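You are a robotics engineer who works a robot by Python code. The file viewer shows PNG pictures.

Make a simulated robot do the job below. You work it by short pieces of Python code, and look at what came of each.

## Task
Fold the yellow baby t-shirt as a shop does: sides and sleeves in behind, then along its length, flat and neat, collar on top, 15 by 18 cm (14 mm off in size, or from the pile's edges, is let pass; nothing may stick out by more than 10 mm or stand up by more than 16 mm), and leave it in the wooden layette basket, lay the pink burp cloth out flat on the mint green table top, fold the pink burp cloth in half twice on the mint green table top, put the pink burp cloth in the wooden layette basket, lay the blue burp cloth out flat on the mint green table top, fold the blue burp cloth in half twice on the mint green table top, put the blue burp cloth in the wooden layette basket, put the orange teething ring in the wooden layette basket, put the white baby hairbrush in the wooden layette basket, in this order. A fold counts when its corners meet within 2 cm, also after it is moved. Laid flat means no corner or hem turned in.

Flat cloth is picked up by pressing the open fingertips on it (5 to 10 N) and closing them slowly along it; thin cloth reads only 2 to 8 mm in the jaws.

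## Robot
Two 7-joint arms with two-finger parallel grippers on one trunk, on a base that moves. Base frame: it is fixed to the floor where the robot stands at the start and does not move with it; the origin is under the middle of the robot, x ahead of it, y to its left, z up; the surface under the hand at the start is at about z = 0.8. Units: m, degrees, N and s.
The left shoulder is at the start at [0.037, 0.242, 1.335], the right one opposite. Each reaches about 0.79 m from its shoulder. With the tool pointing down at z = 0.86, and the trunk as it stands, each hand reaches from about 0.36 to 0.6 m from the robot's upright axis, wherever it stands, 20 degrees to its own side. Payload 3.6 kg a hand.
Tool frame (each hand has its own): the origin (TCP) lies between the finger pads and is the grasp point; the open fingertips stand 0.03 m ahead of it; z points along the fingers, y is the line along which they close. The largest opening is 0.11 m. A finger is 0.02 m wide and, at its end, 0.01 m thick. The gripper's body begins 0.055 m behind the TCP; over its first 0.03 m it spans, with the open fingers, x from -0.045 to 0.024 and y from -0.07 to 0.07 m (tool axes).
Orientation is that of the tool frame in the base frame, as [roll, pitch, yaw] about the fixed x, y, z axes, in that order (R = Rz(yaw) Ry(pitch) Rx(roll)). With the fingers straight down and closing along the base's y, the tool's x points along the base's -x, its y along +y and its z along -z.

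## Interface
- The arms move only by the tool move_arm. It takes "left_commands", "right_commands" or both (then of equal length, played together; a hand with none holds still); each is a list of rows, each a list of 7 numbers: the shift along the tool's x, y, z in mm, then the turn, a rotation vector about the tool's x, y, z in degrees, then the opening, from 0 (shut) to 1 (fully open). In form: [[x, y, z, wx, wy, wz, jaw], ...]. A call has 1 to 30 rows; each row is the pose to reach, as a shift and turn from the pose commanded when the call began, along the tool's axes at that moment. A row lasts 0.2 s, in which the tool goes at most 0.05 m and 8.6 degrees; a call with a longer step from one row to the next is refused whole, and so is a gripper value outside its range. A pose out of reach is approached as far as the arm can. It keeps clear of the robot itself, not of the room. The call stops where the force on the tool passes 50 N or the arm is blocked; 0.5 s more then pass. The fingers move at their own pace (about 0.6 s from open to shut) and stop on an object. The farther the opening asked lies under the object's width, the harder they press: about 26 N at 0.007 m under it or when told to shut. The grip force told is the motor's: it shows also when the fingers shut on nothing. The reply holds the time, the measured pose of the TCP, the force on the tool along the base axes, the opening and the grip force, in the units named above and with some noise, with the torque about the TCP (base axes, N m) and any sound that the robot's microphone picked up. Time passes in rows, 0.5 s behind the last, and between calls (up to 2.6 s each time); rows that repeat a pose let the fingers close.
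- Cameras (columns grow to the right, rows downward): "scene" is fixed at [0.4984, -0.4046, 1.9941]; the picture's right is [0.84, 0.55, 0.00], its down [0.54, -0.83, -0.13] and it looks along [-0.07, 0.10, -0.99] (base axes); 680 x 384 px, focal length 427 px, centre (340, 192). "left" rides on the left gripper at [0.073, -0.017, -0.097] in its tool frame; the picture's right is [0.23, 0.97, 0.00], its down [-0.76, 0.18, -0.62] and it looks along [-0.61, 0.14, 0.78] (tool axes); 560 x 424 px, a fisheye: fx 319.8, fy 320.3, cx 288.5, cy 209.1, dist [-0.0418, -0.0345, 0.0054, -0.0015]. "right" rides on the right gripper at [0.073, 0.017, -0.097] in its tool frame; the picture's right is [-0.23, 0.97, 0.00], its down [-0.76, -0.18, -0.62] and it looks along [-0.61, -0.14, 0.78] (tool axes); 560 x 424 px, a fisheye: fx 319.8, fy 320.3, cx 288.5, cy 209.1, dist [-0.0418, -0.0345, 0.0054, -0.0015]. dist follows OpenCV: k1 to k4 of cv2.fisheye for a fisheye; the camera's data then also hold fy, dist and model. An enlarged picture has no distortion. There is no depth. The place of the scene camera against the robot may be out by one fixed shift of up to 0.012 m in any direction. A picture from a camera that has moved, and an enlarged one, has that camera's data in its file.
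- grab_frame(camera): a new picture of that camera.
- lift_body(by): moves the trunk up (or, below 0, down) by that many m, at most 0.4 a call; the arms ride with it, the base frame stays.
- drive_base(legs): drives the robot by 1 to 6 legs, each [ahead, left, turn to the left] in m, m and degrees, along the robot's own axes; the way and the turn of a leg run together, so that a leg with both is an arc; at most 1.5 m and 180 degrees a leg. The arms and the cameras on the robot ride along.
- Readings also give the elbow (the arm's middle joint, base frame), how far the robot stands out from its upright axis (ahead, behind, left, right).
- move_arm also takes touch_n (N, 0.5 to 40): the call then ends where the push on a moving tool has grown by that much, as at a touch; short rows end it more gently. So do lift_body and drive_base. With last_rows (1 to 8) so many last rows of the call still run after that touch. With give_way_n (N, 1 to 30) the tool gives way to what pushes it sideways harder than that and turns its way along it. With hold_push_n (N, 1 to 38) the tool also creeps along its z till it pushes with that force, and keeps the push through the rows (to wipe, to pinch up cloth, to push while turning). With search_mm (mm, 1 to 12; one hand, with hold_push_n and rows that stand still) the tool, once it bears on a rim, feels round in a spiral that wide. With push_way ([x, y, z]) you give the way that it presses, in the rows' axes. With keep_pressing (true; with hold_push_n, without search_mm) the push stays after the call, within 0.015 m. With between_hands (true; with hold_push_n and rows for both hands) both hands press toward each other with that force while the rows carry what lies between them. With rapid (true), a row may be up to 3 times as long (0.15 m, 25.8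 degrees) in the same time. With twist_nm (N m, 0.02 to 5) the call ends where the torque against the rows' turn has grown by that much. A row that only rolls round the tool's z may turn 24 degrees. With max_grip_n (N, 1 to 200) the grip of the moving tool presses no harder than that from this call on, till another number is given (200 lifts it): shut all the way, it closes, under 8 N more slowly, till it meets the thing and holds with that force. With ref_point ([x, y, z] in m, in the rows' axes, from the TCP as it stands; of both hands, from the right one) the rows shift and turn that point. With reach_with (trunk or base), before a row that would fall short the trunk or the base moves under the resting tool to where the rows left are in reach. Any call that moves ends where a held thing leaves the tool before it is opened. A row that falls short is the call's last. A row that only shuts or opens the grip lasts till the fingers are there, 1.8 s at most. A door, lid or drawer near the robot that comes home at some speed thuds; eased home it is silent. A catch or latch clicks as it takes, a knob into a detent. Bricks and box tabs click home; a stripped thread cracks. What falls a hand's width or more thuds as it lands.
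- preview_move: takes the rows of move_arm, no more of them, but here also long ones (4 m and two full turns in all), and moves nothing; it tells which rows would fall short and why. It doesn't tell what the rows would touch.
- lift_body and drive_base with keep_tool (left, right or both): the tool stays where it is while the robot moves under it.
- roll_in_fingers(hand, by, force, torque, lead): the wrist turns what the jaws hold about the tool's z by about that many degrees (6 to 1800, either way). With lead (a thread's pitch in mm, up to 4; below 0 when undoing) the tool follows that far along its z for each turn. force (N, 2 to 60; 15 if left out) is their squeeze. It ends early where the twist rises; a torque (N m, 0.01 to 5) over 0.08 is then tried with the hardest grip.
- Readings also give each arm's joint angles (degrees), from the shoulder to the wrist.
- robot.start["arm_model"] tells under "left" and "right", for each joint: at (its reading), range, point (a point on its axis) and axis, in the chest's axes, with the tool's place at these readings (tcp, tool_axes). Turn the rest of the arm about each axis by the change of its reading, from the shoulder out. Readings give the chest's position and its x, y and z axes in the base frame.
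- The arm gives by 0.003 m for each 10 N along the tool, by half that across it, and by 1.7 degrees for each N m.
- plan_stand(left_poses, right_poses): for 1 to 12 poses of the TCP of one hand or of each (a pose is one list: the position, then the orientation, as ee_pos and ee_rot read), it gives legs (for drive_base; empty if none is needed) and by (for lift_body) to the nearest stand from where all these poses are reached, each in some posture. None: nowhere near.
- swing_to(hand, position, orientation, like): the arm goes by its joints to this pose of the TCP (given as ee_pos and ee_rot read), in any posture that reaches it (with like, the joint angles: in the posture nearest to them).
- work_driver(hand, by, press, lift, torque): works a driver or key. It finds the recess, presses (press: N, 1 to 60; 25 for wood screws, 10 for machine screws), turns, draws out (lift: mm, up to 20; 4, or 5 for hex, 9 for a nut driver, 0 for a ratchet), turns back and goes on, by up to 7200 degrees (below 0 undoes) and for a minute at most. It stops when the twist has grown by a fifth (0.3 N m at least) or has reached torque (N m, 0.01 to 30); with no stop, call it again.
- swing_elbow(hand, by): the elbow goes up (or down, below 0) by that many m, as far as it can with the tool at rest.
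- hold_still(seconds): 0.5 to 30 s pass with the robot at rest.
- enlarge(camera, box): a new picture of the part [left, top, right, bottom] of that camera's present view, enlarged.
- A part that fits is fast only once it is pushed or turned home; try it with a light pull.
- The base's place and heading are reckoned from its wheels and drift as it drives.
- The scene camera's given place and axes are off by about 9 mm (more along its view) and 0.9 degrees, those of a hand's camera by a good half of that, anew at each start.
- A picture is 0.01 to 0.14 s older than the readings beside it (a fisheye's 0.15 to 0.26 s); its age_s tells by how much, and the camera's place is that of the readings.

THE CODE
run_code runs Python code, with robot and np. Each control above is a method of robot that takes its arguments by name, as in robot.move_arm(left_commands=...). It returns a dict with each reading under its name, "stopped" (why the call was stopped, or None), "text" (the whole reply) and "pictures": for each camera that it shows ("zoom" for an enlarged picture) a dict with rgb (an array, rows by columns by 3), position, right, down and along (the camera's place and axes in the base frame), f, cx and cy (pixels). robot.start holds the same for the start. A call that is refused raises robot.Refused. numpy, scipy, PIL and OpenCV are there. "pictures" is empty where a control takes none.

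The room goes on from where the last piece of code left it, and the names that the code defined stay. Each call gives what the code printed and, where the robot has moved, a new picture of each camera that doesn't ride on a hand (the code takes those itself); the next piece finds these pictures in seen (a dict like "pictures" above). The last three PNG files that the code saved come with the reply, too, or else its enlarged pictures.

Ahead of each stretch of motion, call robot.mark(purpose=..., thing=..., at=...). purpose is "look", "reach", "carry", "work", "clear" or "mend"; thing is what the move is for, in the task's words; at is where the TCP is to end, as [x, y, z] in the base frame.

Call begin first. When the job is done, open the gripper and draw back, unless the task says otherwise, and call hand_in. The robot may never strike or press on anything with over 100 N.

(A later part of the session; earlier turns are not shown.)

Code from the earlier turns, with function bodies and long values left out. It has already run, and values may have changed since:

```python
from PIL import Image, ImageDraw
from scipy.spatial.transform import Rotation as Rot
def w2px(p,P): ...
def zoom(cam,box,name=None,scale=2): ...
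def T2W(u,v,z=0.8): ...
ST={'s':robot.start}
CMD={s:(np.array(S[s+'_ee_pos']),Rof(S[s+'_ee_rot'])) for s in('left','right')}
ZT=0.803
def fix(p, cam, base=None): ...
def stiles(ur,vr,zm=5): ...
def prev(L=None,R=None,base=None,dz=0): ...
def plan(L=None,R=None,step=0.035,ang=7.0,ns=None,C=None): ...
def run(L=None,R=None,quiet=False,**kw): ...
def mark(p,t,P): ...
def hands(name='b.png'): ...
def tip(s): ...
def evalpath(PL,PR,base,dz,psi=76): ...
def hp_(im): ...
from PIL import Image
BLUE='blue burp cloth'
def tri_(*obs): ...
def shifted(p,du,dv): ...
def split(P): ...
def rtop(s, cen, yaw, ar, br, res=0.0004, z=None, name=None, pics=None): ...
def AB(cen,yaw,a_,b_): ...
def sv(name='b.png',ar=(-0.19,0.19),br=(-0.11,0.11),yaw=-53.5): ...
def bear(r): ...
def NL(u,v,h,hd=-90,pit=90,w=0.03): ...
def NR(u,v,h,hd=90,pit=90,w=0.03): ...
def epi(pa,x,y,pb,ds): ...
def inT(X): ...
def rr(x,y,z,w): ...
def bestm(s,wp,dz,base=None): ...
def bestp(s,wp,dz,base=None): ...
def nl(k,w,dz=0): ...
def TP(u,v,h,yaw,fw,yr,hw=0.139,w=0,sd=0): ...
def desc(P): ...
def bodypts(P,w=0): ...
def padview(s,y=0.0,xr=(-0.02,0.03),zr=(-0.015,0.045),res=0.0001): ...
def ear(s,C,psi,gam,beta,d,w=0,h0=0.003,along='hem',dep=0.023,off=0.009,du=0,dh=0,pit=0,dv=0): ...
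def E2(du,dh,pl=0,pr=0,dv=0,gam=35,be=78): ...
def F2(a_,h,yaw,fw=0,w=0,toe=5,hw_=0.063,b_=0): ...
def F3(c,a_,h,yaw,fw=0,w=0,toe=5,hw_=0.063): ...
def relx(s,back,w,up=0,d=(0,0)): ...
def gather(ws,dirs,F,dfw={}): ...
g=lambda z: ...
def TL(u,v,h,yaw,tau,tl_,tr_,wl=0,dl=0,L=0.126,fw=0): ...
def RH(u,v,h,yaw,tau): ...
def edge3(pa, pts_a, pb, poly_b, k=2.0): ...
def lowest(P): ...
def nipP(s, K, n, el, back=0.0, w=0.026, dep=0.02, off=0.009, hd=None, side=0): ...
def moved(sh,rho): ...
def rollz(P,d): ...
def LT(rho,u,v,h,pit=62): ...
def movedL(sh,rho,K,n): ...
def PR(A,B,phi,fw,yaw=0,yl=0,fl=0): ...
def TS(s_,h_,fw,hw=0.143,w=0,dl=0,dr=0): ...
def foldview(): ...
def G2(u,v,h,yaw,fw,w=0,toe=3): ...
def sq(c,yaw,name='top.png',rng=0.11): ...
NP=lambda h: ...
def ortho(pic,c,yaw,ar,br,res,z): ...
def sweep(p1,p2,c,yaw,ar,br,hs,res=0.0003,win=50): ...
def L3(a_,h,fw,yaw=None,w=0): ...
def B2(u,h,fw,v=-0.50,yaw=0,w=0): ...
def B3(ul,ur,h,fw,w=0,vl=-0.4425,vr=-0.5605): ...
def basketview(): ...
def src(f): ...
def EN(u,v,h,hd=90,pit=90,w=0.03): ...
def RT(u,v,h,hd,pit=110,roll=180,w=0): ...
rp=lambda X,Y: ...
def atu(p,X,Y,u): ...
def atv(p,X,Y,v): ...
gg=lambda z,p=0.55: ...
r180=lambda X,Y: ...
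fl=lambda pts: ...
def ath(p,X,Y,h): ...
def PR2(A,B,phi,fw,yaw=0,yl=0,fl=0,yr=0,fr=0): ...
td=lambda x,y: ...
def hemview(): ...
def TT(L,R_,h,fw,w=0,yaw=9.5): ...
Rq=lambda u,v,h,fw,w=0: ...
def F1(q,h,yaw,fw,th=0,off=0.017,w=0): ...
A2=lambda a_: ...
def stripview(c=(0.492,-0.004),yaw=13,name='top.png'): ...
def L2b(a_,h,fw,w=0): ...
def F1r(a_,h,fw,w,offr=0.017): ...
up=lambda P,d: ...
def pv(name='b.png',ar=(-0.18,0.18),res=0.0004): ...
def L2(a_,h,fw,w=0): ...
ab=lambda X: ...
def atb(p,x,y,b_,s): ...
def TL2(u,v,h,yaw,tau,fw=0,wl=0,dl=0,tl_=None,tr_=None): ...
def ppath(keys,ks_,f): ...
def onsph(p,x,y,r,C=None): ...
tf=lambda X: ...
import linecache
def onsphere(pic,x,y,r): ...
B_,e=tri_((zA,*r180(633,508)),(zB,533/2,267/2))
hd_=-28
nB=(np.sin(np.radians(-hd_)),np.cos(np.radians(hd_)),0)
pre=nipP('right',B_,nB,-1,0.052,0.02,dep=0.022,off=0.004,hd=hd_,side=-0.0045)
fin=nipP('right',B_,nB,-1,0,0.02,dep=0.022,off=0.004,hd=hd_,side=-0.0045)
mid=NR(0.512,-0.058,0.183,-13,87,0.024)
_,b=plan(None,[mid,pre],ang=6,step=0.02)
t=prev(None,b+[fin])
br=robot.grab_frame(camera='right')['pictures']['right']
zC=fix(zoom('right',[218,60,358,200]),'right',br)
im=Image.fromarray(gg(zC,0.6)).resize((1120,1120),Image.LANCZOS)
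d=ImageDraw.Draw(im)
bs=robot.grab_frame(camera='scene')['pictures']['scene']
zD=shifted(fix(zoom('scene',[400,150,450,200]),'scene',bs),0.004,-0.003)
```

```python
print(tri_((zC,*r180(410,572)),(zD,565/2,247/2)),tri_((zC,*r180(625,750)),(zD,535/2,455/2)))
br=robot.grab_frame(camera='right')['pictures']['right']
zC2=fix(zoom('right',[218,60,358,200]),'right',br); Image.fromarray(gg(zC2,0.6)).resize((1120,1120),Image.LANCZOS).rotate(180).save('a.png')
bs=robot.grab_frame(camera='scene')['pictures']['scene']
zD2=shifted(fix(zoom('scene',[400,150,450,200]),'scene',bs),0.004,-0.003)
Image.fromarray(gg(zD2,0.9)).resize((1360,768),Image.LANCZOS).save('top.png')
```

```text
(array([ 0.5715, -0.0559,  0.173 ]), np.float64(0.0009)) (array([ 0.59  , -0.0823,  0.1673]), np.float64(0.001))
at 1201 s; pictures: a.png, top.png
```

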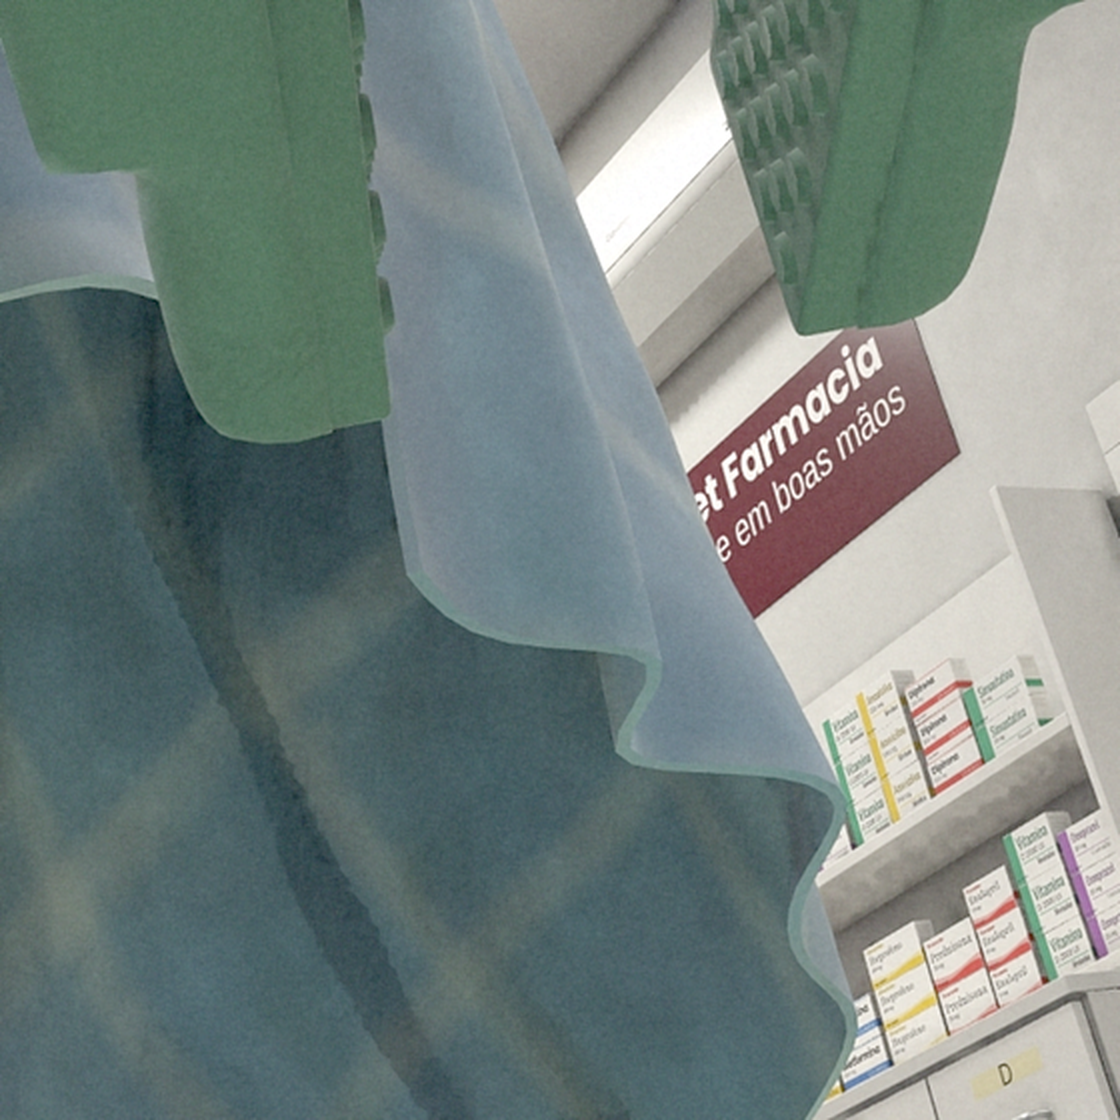

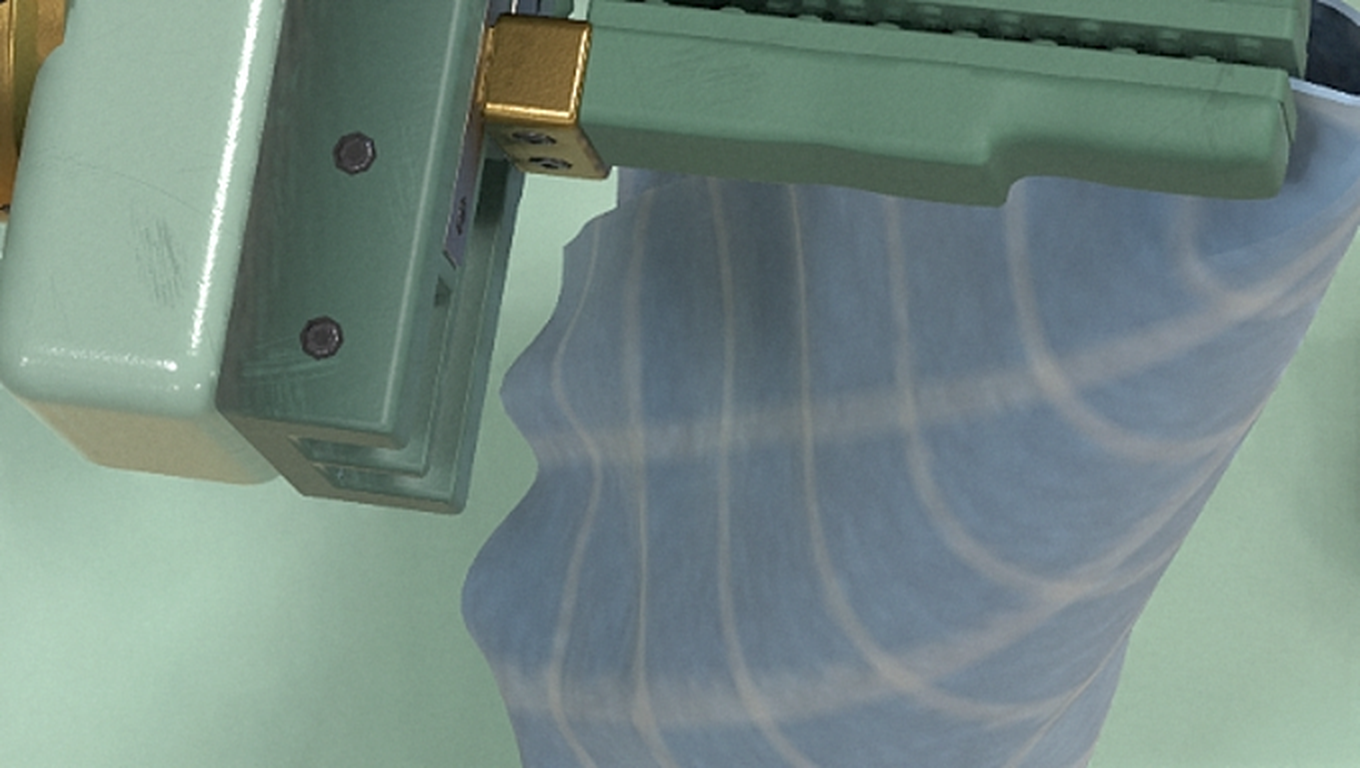

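```python
B_=np.array([0.571,-0.057,0.1735]); hd_=-31; nB=(np.sin(np.radians(-hd_)),np.cos(np.radians(hd_)),0)
k1=nipP('right',B_,nB,-1,0.027,0.026,dep=0.022,off=0.005,hd=hd_,side=0.0); fin=nipP('right',B_,nB,-1,0,0.026,dep=0.022,off=0.005,hd=hd_,side=-0.007)
_,b=plan(None,[k1,fin],ns=[3,3]); t=prev(None,b); print(len(b),t,evalpath([CMD['left']+(0,)]*len(b),b,None,0))
if t.startswith('every'):
    run(None,b); br=robot.grab_frame(camera='right')['pictures']['right']
    zE=fix(zoom('right',[218,80,358,220]),'right',br); Image.fromarray(gg(zE,0.6)).resize((1120,1120),Image.LANCZOS).rotate(180).save('a.png')
    bs=robot.grab_frame(camera='scene')['pictures']['scene']
    zF=shifted(fix(zoom('scene',[400,150,450,200]),'scene',bs),0.004,-0.003)
    Image.fromarray(gg(zF,0.9)).resize((1360,768),Image.LANCZOS).save('top.png')
```

```text
6 every row is in reach (12, np.float64(0.066), 67, np.float64(0.15))
t 1203.0 stopped: None
 left: tip uvh [ 0.6185 -0.0727  0.4823] F [-0.2, 0.7, -1.3] w 0.0017 g 26.1 q [ 100  -10  -94   69   43 -145  -36] elbow [0.36 0.09 1.23]
 right: tip uvh [ 0.5863 -0.0752  0.1784] F [-2.9, 0.0, -0.5] w 0.0244 g 0.1 q [  44  -12  -61   68  -26 -113  121] elbow [ 0.25 -0.21  0.98]
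 base [-0.005 -0.062] 0.1 chest z 1.215
  ["right joints allow a turn about the tool's z of: [50.0, -350.0]"]
at 1204 s; pictures: scene, a.png, top.png
```

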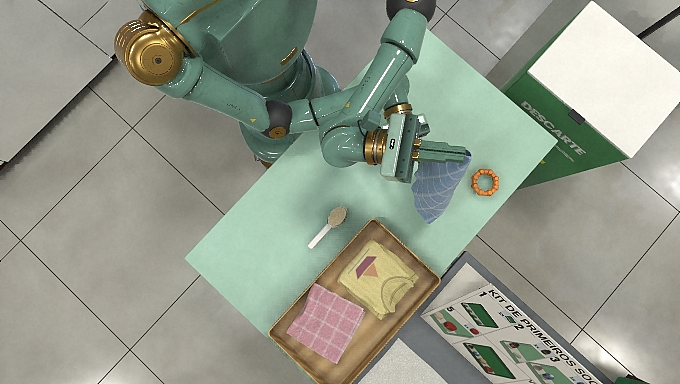

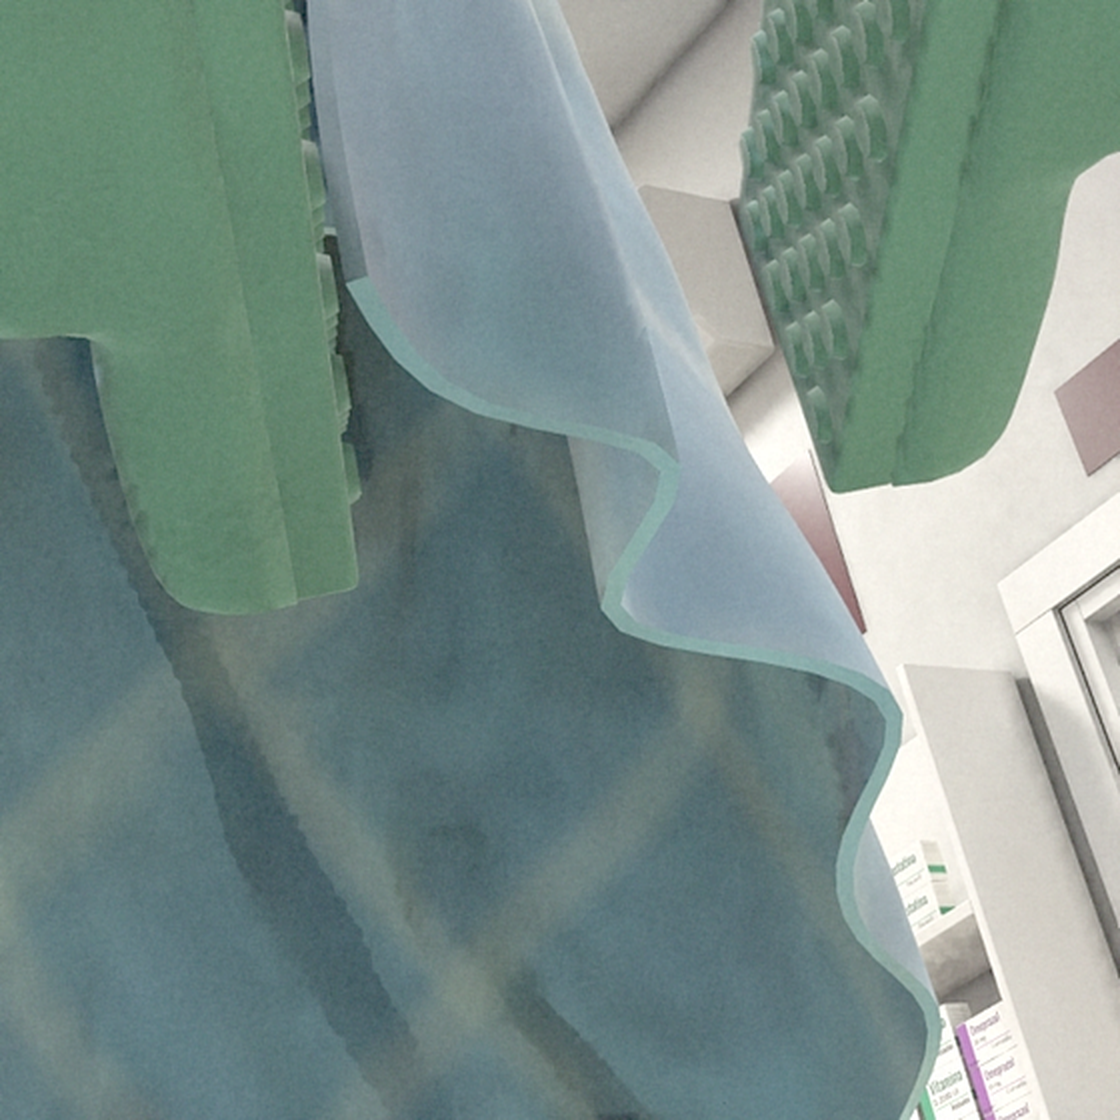

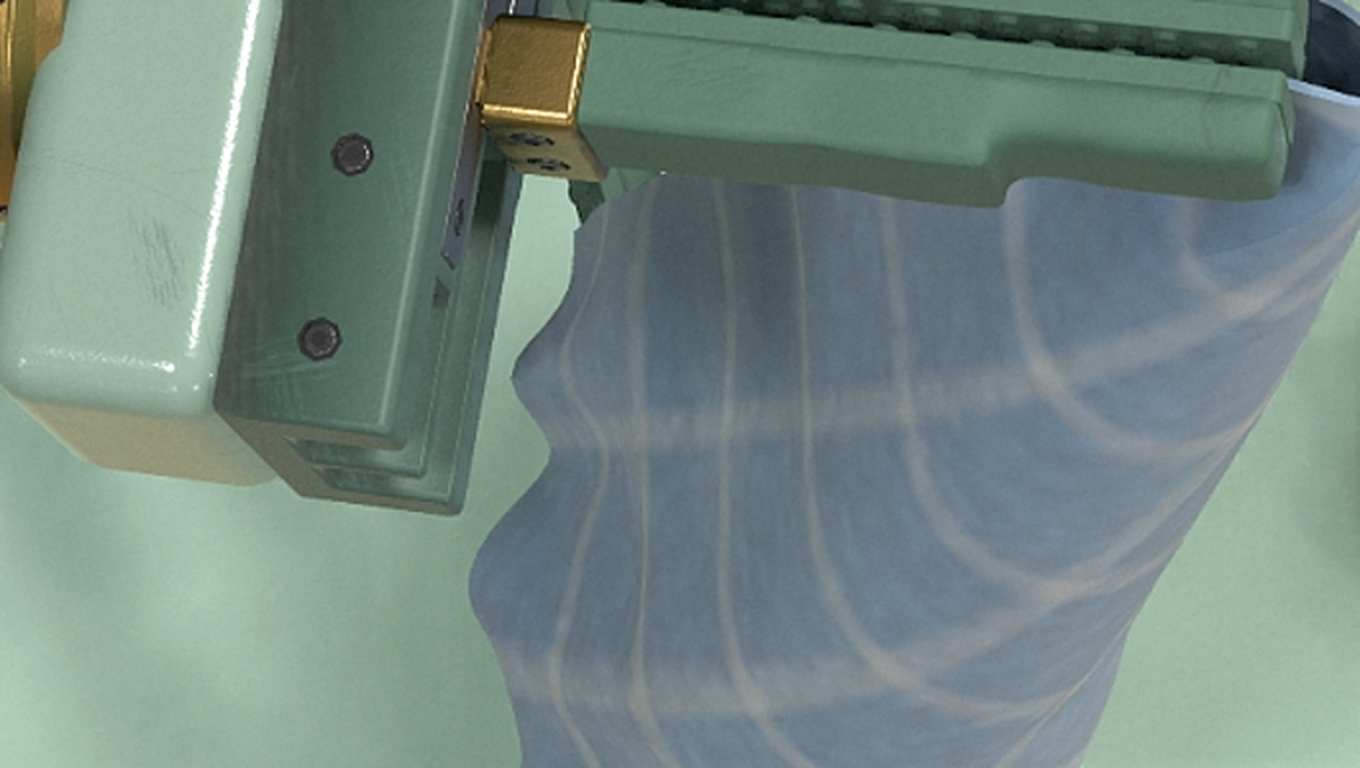

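```python
p,R=CMD['right']; tp=p+0.03*R[:,2]; tf=lambda X:np.round(R.T@(T2W(X[0],X[1],ZT+X[2])-tp),4)
for a_,b_ in(((350,287),(575,230)),((678,467),(512,378)),((612,610),(550,450))):
    X,e=tri_((zE,*r180(*a_)),(zF,b_[0]/2,b_[1]/2)); print(X,e,tf(X))
X,e=tri_((zE,*r180(350,287)),(zC2,*r180(410,572))); print(X,e,tf(X))
# where the pad's outline falls in the picture
for x_ in(-0.01,0.01):
  for y_ in(-0.0122,0.0122):
    print(x_,y_,[np.round(1120-w2px(zE,(tp+R@np.array([x_,y_,z_]))[None])[0]*2) for z_ in(0,-0.01,-0.02)])
```

```text
[ 0.5709 -0.0527  0.1729] 0.001 [ 0.0059  0.0114 -0.0246]
[ 0.5791 -0.0767  0.1703] 0.0006 [ 0.0082 -0.005  -0.0053]
[ 0.5914 -0.0802  0.1682] 0.0012 [ 0.0101 -0.0017  0.0071]
[ 0.571  -0.0531  0.1729] 0.0013 [ 0.0059  0.0111 -0.0244]
-0.01 -0.0122 [array([723., 235.]), array([734., 136.]), array([746.,  27.])]
-0.01 0.0122 [array([334., 304.]), array([323., 207.]), array([310.,  99.])]
0.01 -0.0122 [array([814., 516.]), array([832., 426.]), array([852., 324.])]
0.01 0.0122 [array([391., 600.]), array([382., 512.]), array([372., 413.])]
at 1204 s; pictures: none, as the robot has not moved
```

```python
p,R=CMD['right']; p2=p+R[:,0]*0.001-R[:,2]*0.002
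run(None,[(p2,R,0.012/0.11),(p2,R,0),(p2,R,0)])
br=robot.grab_frame(camera='right')['pictures']['right']
zG=fix(zoom('right',[198,60,378,240]),'right',br); Image.fromarray(gg(zG,0.6)).resize((1120,1120),Image.LANCZOS).rotate(180).save('a.png')
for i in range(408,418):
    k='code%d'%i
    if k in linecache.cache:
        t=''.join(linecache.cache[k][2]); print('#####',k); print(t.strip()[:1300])
```

```text
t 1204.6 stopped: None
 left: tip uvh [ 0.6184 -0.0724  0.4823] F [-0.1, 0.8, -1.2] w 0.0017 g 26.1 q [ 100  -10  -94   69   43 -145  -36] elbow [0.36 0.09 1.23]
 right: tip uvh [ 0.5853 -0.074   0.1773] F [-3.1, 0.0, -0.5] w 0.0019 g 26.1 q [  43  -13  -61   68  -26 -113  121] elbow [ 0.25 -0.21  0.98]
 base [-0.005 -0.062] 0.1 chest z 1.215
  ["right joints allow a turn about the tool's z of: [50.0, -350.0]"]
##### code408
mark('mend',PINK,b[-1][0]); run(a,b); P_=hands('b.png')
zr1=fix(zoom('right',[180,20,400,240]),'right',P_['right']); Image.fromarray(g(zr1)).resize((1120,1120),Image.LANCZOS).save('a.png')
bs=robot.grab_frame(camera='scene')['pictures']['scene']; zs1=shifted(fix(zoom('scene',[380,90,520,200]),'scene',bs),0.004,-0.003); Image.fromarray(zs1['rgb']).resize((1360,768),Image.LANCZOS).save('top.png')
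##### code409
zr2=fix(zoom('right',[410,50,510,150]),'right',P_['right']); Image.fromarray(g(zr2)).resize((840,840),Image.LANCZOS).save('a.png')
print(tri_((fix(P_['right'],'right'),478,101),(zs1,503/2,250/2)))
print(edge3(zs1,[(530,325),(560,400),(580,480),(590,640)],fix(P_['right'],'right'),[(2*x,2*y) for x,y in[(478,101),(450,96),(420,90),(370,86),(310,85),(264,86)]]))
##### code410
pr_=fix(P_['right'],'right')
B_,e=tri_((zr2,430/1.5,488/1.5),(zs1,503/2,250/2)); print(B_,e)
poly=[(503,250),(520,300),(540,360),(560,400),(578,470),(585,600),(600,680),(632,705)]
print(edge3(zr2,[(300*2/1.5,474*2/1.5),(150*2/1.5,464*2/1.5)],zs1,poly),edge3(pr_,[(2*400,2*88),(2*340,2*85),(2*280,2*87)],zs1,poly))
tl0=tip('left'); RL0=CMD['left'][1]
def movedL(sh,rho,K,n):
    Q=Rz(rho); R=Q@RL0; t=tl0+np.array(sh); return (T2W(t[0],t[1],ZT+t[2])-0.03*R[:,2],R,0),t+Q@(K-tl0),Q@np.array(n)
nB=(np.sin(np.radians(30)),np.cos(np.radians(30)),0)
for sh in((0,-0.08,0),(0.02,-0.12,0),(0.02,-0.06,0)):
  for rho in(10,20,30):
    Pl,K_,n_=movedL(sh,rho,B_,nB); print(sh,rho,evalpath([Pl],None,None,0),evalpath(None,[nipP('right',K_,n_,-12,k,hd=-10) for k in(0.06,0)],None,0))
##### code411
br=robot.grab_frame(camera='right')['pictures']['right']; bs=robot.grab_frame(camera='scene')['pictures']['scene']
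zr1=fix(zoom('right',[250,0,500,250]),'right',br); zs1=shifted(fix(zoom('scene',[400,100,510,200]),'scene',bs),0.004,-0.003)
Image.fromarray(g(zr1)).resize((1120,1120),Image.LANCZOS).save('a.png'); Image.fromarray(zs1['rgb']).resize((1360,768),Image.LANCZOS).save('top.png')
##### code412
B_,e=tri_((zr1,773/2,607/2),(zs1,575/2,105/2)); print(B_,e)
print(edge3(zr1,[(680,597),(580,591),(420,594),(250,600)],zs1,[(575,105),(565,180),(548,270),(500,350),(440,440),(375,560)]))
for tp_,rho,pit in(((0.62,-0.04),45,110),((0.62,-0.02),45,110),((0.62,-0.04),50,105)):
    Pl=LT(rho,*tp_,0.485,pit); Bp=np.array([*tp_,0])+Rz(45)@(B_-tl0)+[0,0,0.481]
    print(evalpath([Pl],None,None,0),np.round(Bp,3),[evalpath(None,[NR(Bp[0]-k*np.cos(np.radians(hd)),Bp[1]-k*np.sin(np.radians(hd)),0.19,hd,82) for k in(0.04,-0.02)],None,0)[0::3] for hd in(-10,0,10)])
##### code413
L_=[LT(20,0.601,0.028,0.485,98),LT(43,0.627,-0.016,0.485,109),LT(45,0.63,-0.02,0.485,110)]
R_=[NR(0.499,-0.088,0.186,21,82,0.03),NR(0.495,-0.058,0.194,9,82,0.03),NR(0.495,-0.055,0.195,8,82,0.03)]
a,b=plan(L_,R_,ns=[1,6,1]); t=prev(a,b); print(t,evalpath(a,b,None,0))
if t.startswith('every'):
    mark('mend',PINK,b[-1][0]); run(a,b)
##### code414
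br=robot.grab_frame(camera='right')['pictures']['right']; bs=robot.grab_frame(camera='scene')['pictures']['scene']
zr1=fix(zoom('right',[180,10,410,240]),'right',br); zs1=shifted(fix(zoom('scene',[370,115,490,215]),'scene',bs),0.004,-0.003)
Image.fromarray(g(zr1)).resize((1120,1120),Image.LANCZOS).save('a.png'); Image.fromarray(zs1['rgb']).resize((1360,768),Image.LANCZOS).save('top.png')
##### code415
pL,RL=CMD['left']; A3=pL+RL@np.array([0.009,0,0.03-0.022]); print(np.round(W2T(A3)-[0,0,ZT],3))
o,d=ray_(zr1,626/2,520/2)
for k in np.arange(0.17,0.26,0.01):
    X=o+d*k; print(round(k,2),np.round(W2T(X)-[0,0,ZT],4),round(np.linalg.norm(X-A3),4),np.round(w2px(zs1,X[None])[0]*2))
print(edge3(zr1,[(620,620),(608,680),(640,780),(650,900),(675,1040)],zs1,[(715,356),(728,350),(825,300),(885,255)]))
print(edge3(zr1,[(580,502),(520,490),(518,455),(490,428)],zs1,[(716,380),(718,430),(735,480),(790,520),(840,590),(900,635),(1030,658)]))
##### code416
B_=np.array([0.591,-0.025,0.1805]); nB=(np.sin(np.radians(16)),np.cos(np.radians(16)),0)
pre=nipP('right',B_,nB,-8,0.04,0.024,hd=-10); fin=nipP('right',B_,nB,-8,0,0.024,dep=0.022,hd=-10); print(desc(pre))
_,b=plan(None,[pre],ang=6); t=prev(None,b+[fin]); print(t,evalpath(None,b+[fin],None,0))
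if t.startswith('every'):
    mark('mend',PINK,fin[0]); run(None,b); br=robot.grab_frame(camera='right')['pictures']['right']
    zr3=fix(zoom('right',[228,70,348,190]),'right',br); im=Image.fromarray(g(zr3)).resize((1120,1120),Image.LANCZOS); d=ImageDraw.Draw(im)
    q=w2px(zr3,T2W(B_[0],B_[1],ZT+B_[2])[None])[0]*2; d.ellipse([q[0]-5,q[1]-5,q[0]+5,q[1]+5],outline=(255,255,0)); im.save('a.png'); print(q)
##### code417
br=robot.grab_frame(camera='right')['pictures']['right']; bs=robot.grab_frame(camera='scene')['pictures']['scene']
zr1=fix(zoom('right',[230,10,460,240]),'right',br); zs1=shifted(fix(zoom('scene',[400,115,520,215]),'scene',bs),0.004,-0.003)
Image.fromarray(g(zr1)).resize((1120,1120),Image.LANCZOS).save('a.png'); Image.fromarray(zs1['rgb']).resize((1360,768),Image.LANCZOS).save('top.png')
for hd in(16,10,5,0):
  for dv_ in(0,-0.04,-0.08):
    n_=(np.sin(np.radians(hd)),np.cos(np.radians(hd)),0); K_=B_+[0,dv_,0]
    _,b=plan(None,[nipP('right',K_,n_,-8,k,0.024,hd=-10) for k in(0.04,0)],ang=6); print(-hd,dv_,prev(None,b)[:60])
at 1205 s; pictures: scene, a.png
```

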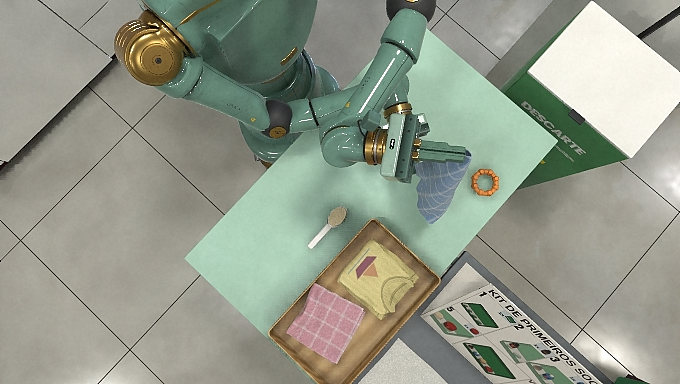

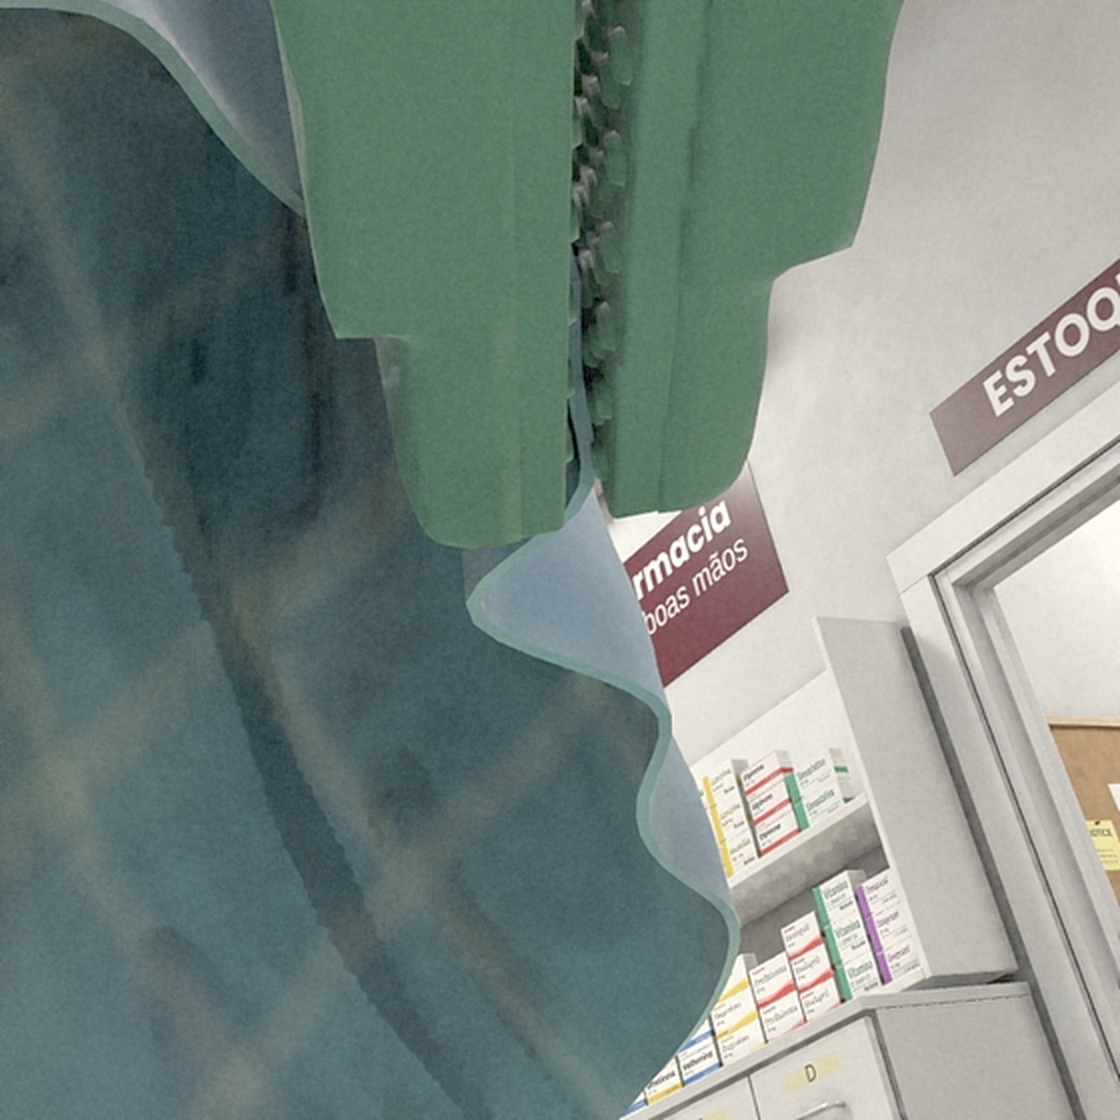

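```python
PSI_=12; e1=np.array([np.cos(np.radians(PSI_)),np.sin(np.radians(PSI_))]); e2=np.array([-e1[1],e1[0]]); far=np.array([0.547,0.011])
P=[PR((0.615,-0.005,0.48),(0.61,-0.135,0.24),62,82,2,14,14),PR((0.61,0.085,0.465),(0.62,-0.145,0.32),33,66,6,4,4),PR((0.595,0.15,0.39),(0.635,-0.125,0.35),8,42,10),TS(0.068,0.345,28,0.148)]
a,b=plan(*split(P),ang=6.5,step=0.025); t=prev(a,b); e=evalpath(a,b,None,0); print(len(a),t,e)
print([td(x,y) for x,y in zip(a,b)], np.linalg.norm(tip('left')-tip('right')))
mx=[max(np.degrees(np.linalg.norm(Rot.from_matrix(CMD[s][1].T@x[1]).as_rotvec())) for x in (a if s=='left' else b)) for s in('left','right')]; print(mx)
if t.startswith('every') and e[1]>0.015 and max(mx)<175 and max(td(x,y) for x,y in zip(a,b))<0.309:
    mark('carry',BLUE,a[-1][0]); run(a,b); P_=hands('b.png'); zoom('scene',[370,50,560,230],'a.png',1.5)
```

```text
23 every row is in reach (16, np.float64(0.083), 70, np.float64(0.151))
[0.298, 0.29, 0.284, 0.279, 0.275, 0.273, 0.272, 0.272, 0.267, 0.264, 0.263, 0.264, 0.267, 0.271, 0.269, 0.269, 0.27, 0.272, 0.276, 0.281, 0.285, 0.29, 0.296] 0.30677977622915575
[np.float64(110.01869022500314), np.float64(128.74152919351278)]
t 1210.4 stopped: None
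 left: tip uvh [0.5824 0.1705 0.3422] F [-0.1, 0.2, 0.0] w 0.0017 g 26.6 q [  89   36  -55   97  112 -139   22] elbow [0.33 0.34 1.19]
 right: tip uvh [ 0.6439 -0.1201  0.3421] F [-1.9, 0.4, 1.2] w 0.0019 g 26.2 q [114  15 -94  70 112 -91 -19] elbow [ 0.35 -0.36  1.3 ]
 base [-0.005 -0.062] 0.1 chest z 1.215
  ["left joints allow a turn about the tool's z of: [200.0, -160.0]", "right joints allow a turn about the tool's z of: [220.0, -150.0]"]
at 1211 s; pictures: scene, b.png, a.png
```

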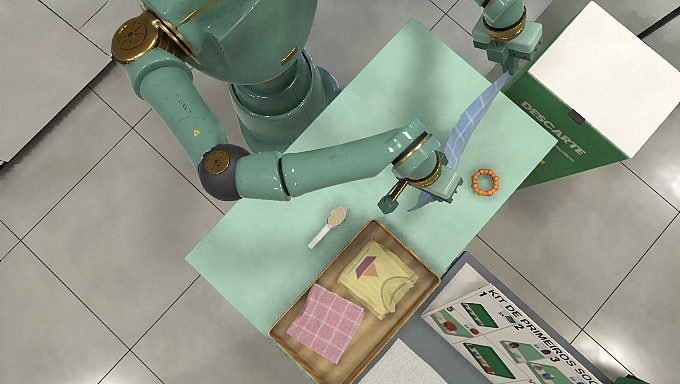

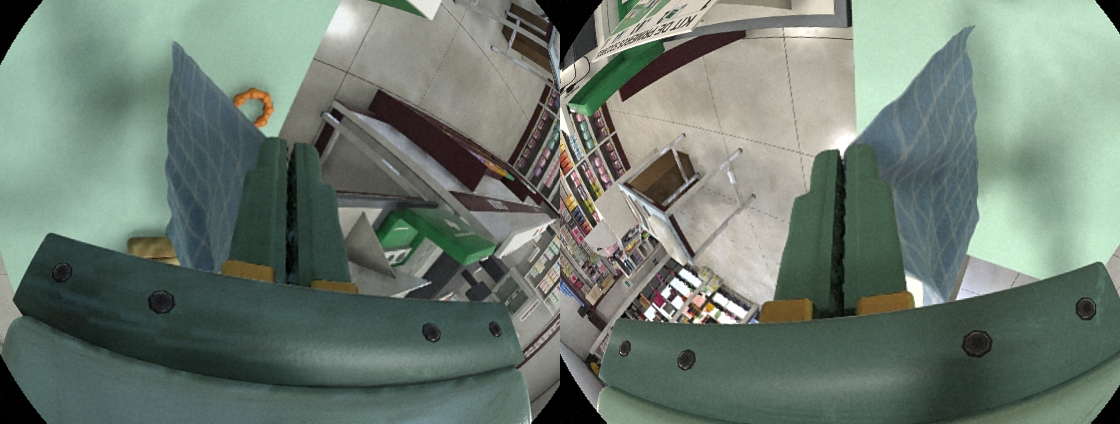

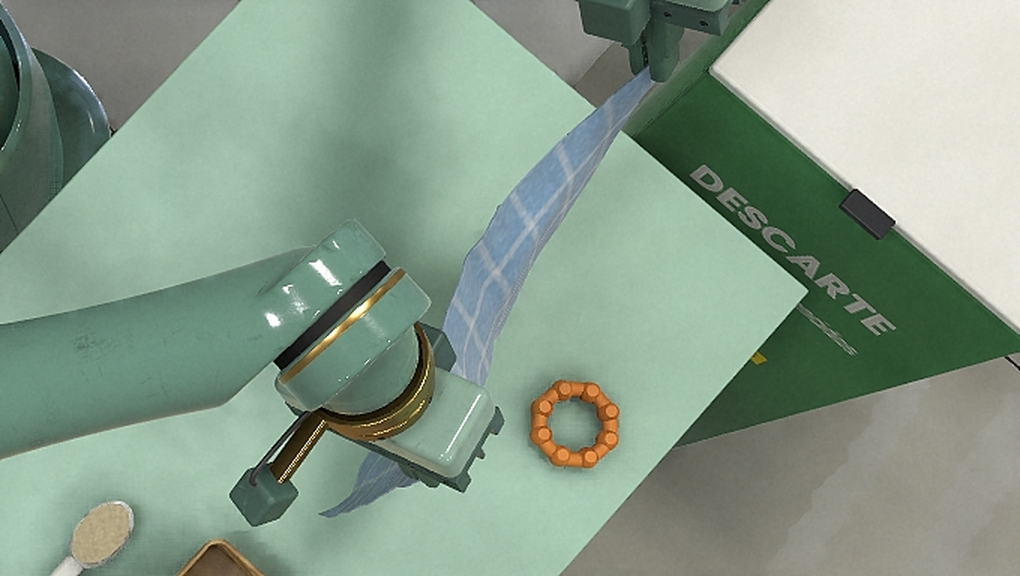

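```python
P_=hands('b.png')
zl=fix(zoom('left',[130,10,330,210]),'left',P_['left']); zr=fix(zoom('right',[250,0,450,200]),'right',P_['right'])
Image.fromarray(np.hstack([gg(zl,0.7),gg(zr,0.7)])).resize((1400,700),Image.LANCZOS).save('a.png'); zoom('scene',[370,50,560,230],'top.png',1.5)
```

```text
at 1212 s; pictures: b.png, a.png, top.png
```

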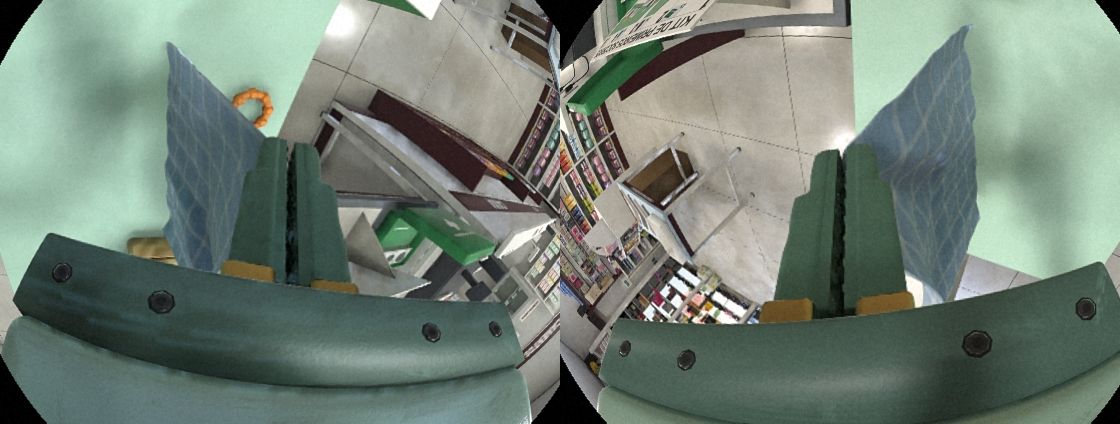

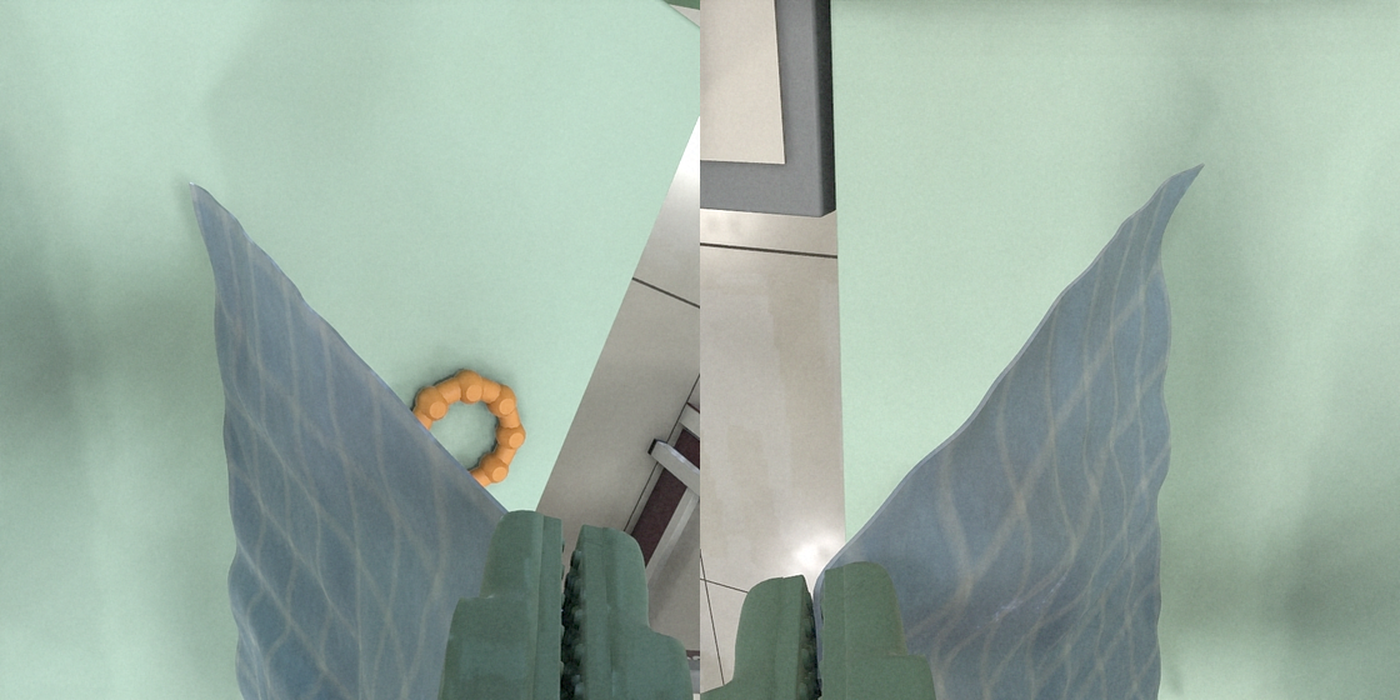

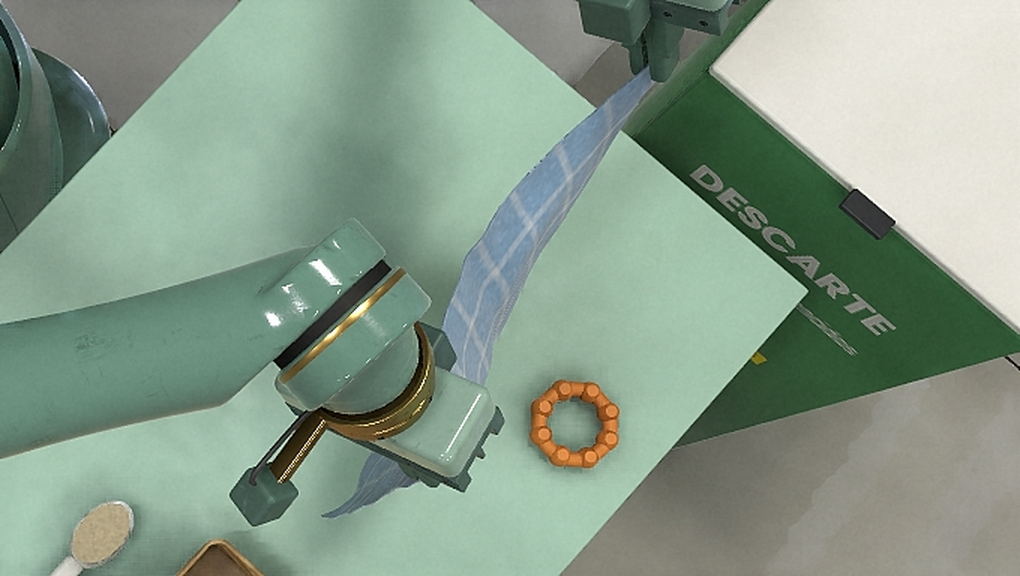

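```python
bs=robot.grab_frame(camera='scene')['pictures']['scene']; zs=shifted(fix(zoom('scene',[370,50,560,230]),'scene',bs),0.011,-0.004)
X,e=tri_((zr,(1203-700)/1.25,165/1.25),(zs,322/1.5,516/1.5)); print('right low corner',X,e,(X[:2]-far)@e1,(X[:2]-far)@e2)
HW=0.1495
P=[TS(0.07,0.32,28,HW),TS(0.045,0.303,27,HW),TS(0.01,0.288,25,HW),TS(-0.03,0.263,22,HW),TS(-0.09,0.206,16,HW),TS(-0.14,0.155,10,HW)]
a,b=plan(*split(P),ns=[2,3,3,3,4,4]); t=prev(a,b); print(t,evalpath(a,b,None,0))
if t.startswith('every') and 0.04<X[2]<0.068:
    mark('work',BLUE,a[-1][0]); run(a,b); P_=hands('b.png')
    A_=rtop('left',tuple(far),PSI_,(-0.16,0.04),(0.09,0.20),0.0003,z=ZT-0.003); B_2=rtop('right',tuple(far),PSI_,(-0.16,0.04),(-0.20,-0.09),0.0003,z=ZT-0.002)
    Image.fromarray(np.hstack([A_,B_2])).save('a.png')
    Image.fromarray(rtop('scene',(far[0]-0.009,far[1]+0.003),PSI_,(-0.19,0.04),(-0.2,0.2),0.0004,pics=stiles((0.33,0.64),(-0.22,0.22),5))).save('top.png')
```

```text
right low corner [ 0.6437 -0.1245 -0.0464] 0.0026 0.06641483888515262 -0.15264406040150802
every row is in reach (11, np.float64(0.173), 70, np.float64(0.143))
at 1212 s; pictures: scene, 4059_zoom.png
```

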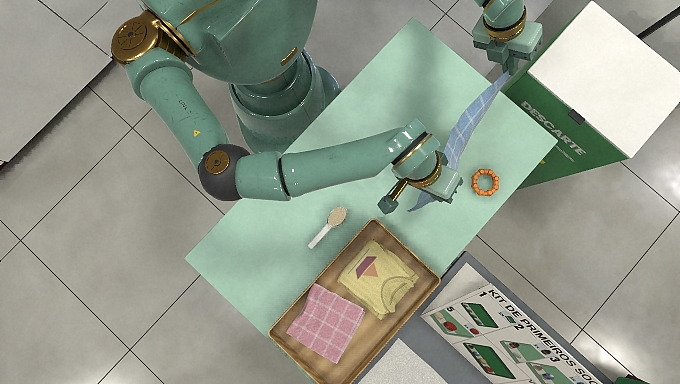

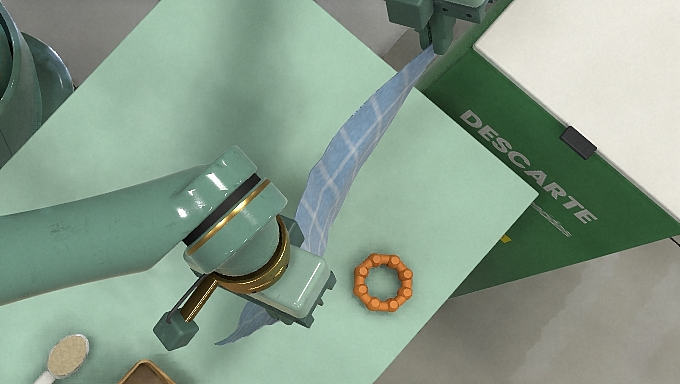

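```python
mark('work',BLUE,a[-1][0]); run(a,b); P_=hands('b.png')
A_=rtop('left',tuple(far),PSI_,(-0.16,0.04),(0.09,0.20),0.0003,z=ZT-0.003); B_2=rtop('right',tuple(far),PSI_,(-0.16,0.04),(-0.20,-0.09),0.0003,z=ZT-0.002)
Image.fromarray(np.hstack([A_,B_2])).save('a.png')
Image.fromarray(rtop('scene',(far[0]-0.009,far[1]+0.003),PSI_,(-0.19,0.04),(-0.2,0.2),0.0004,pics=stiles((0.33,0.64),(-0.22,0.22),5))).save('top.png')
```

```text
t 1215.9 stopped: None
 left: tip uvh [0.3798 0.128  0.1489] F [-0.1, 0.0, -0.2] w 0.0017 g 26.1 q [  69   48  -69  133  112 -129   47] elbow [0.27 0.39 1.11]
 right: tip uvh [ 0.4399 -0.1644  0.1524] F [-1.6, 0.3, 0.8] w 0.0019 g 25.8 q [ 105   32 -107  115  106  -86    7] elbow [ 0.34 -0.45  1.24]
 base [-0.005 -0.062] 0.1 chest z 1.2156
  ["left joints allow a turn about the tool's z of: [230.0, -130.0]", "right joints allow a turn about the tool's z of: [170.0, -190.0]"]
at 1216 s; pictures: scene, b.png, a.png, top.png
```

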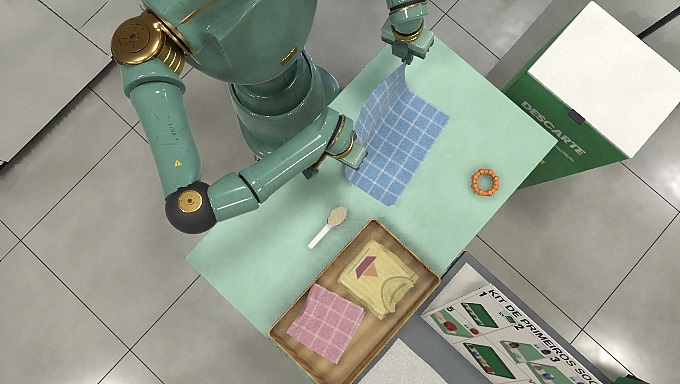

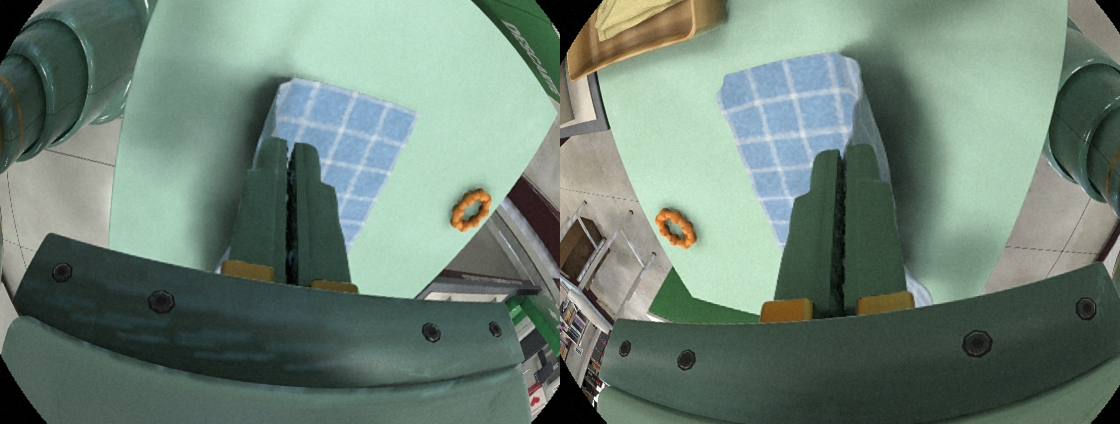

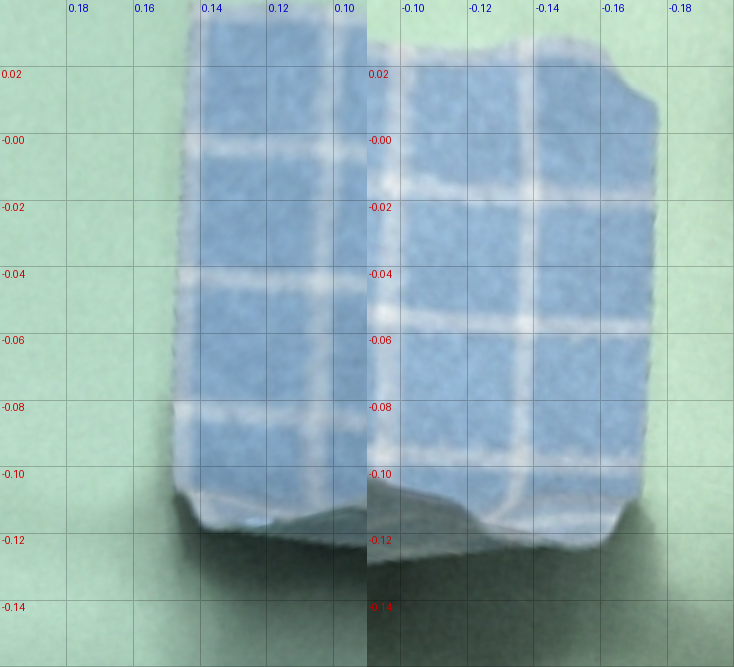

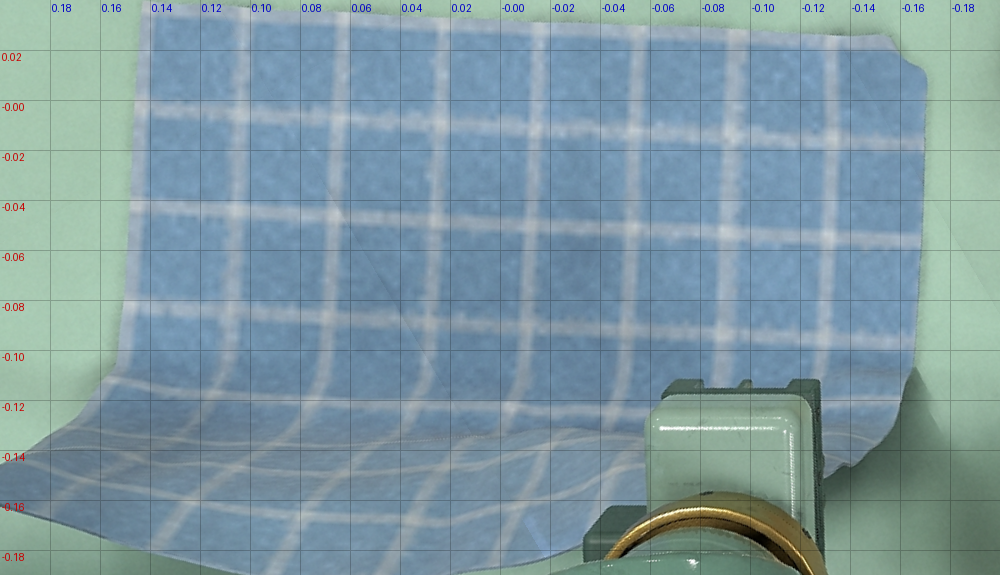

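```python
zr=fix(zoom('right',[135,55,195,115]),'right',P_['right']); Image.fromarray(gg(zr,0.9)).resize((900,900),Image.LANCZOS).save('a.png')
zoom('scene',[378,188,404,212],'top.png',1.5)
zl=fix(zoom('left',[385,85,445,145]),'left',P_['left']); Image.fromarray(gg(zl,0.9)).resize((600,600),Image.LANCZOS).save('b.png')
```

```text
at 1216 s; pictures: a.png, top.png, b.png
```

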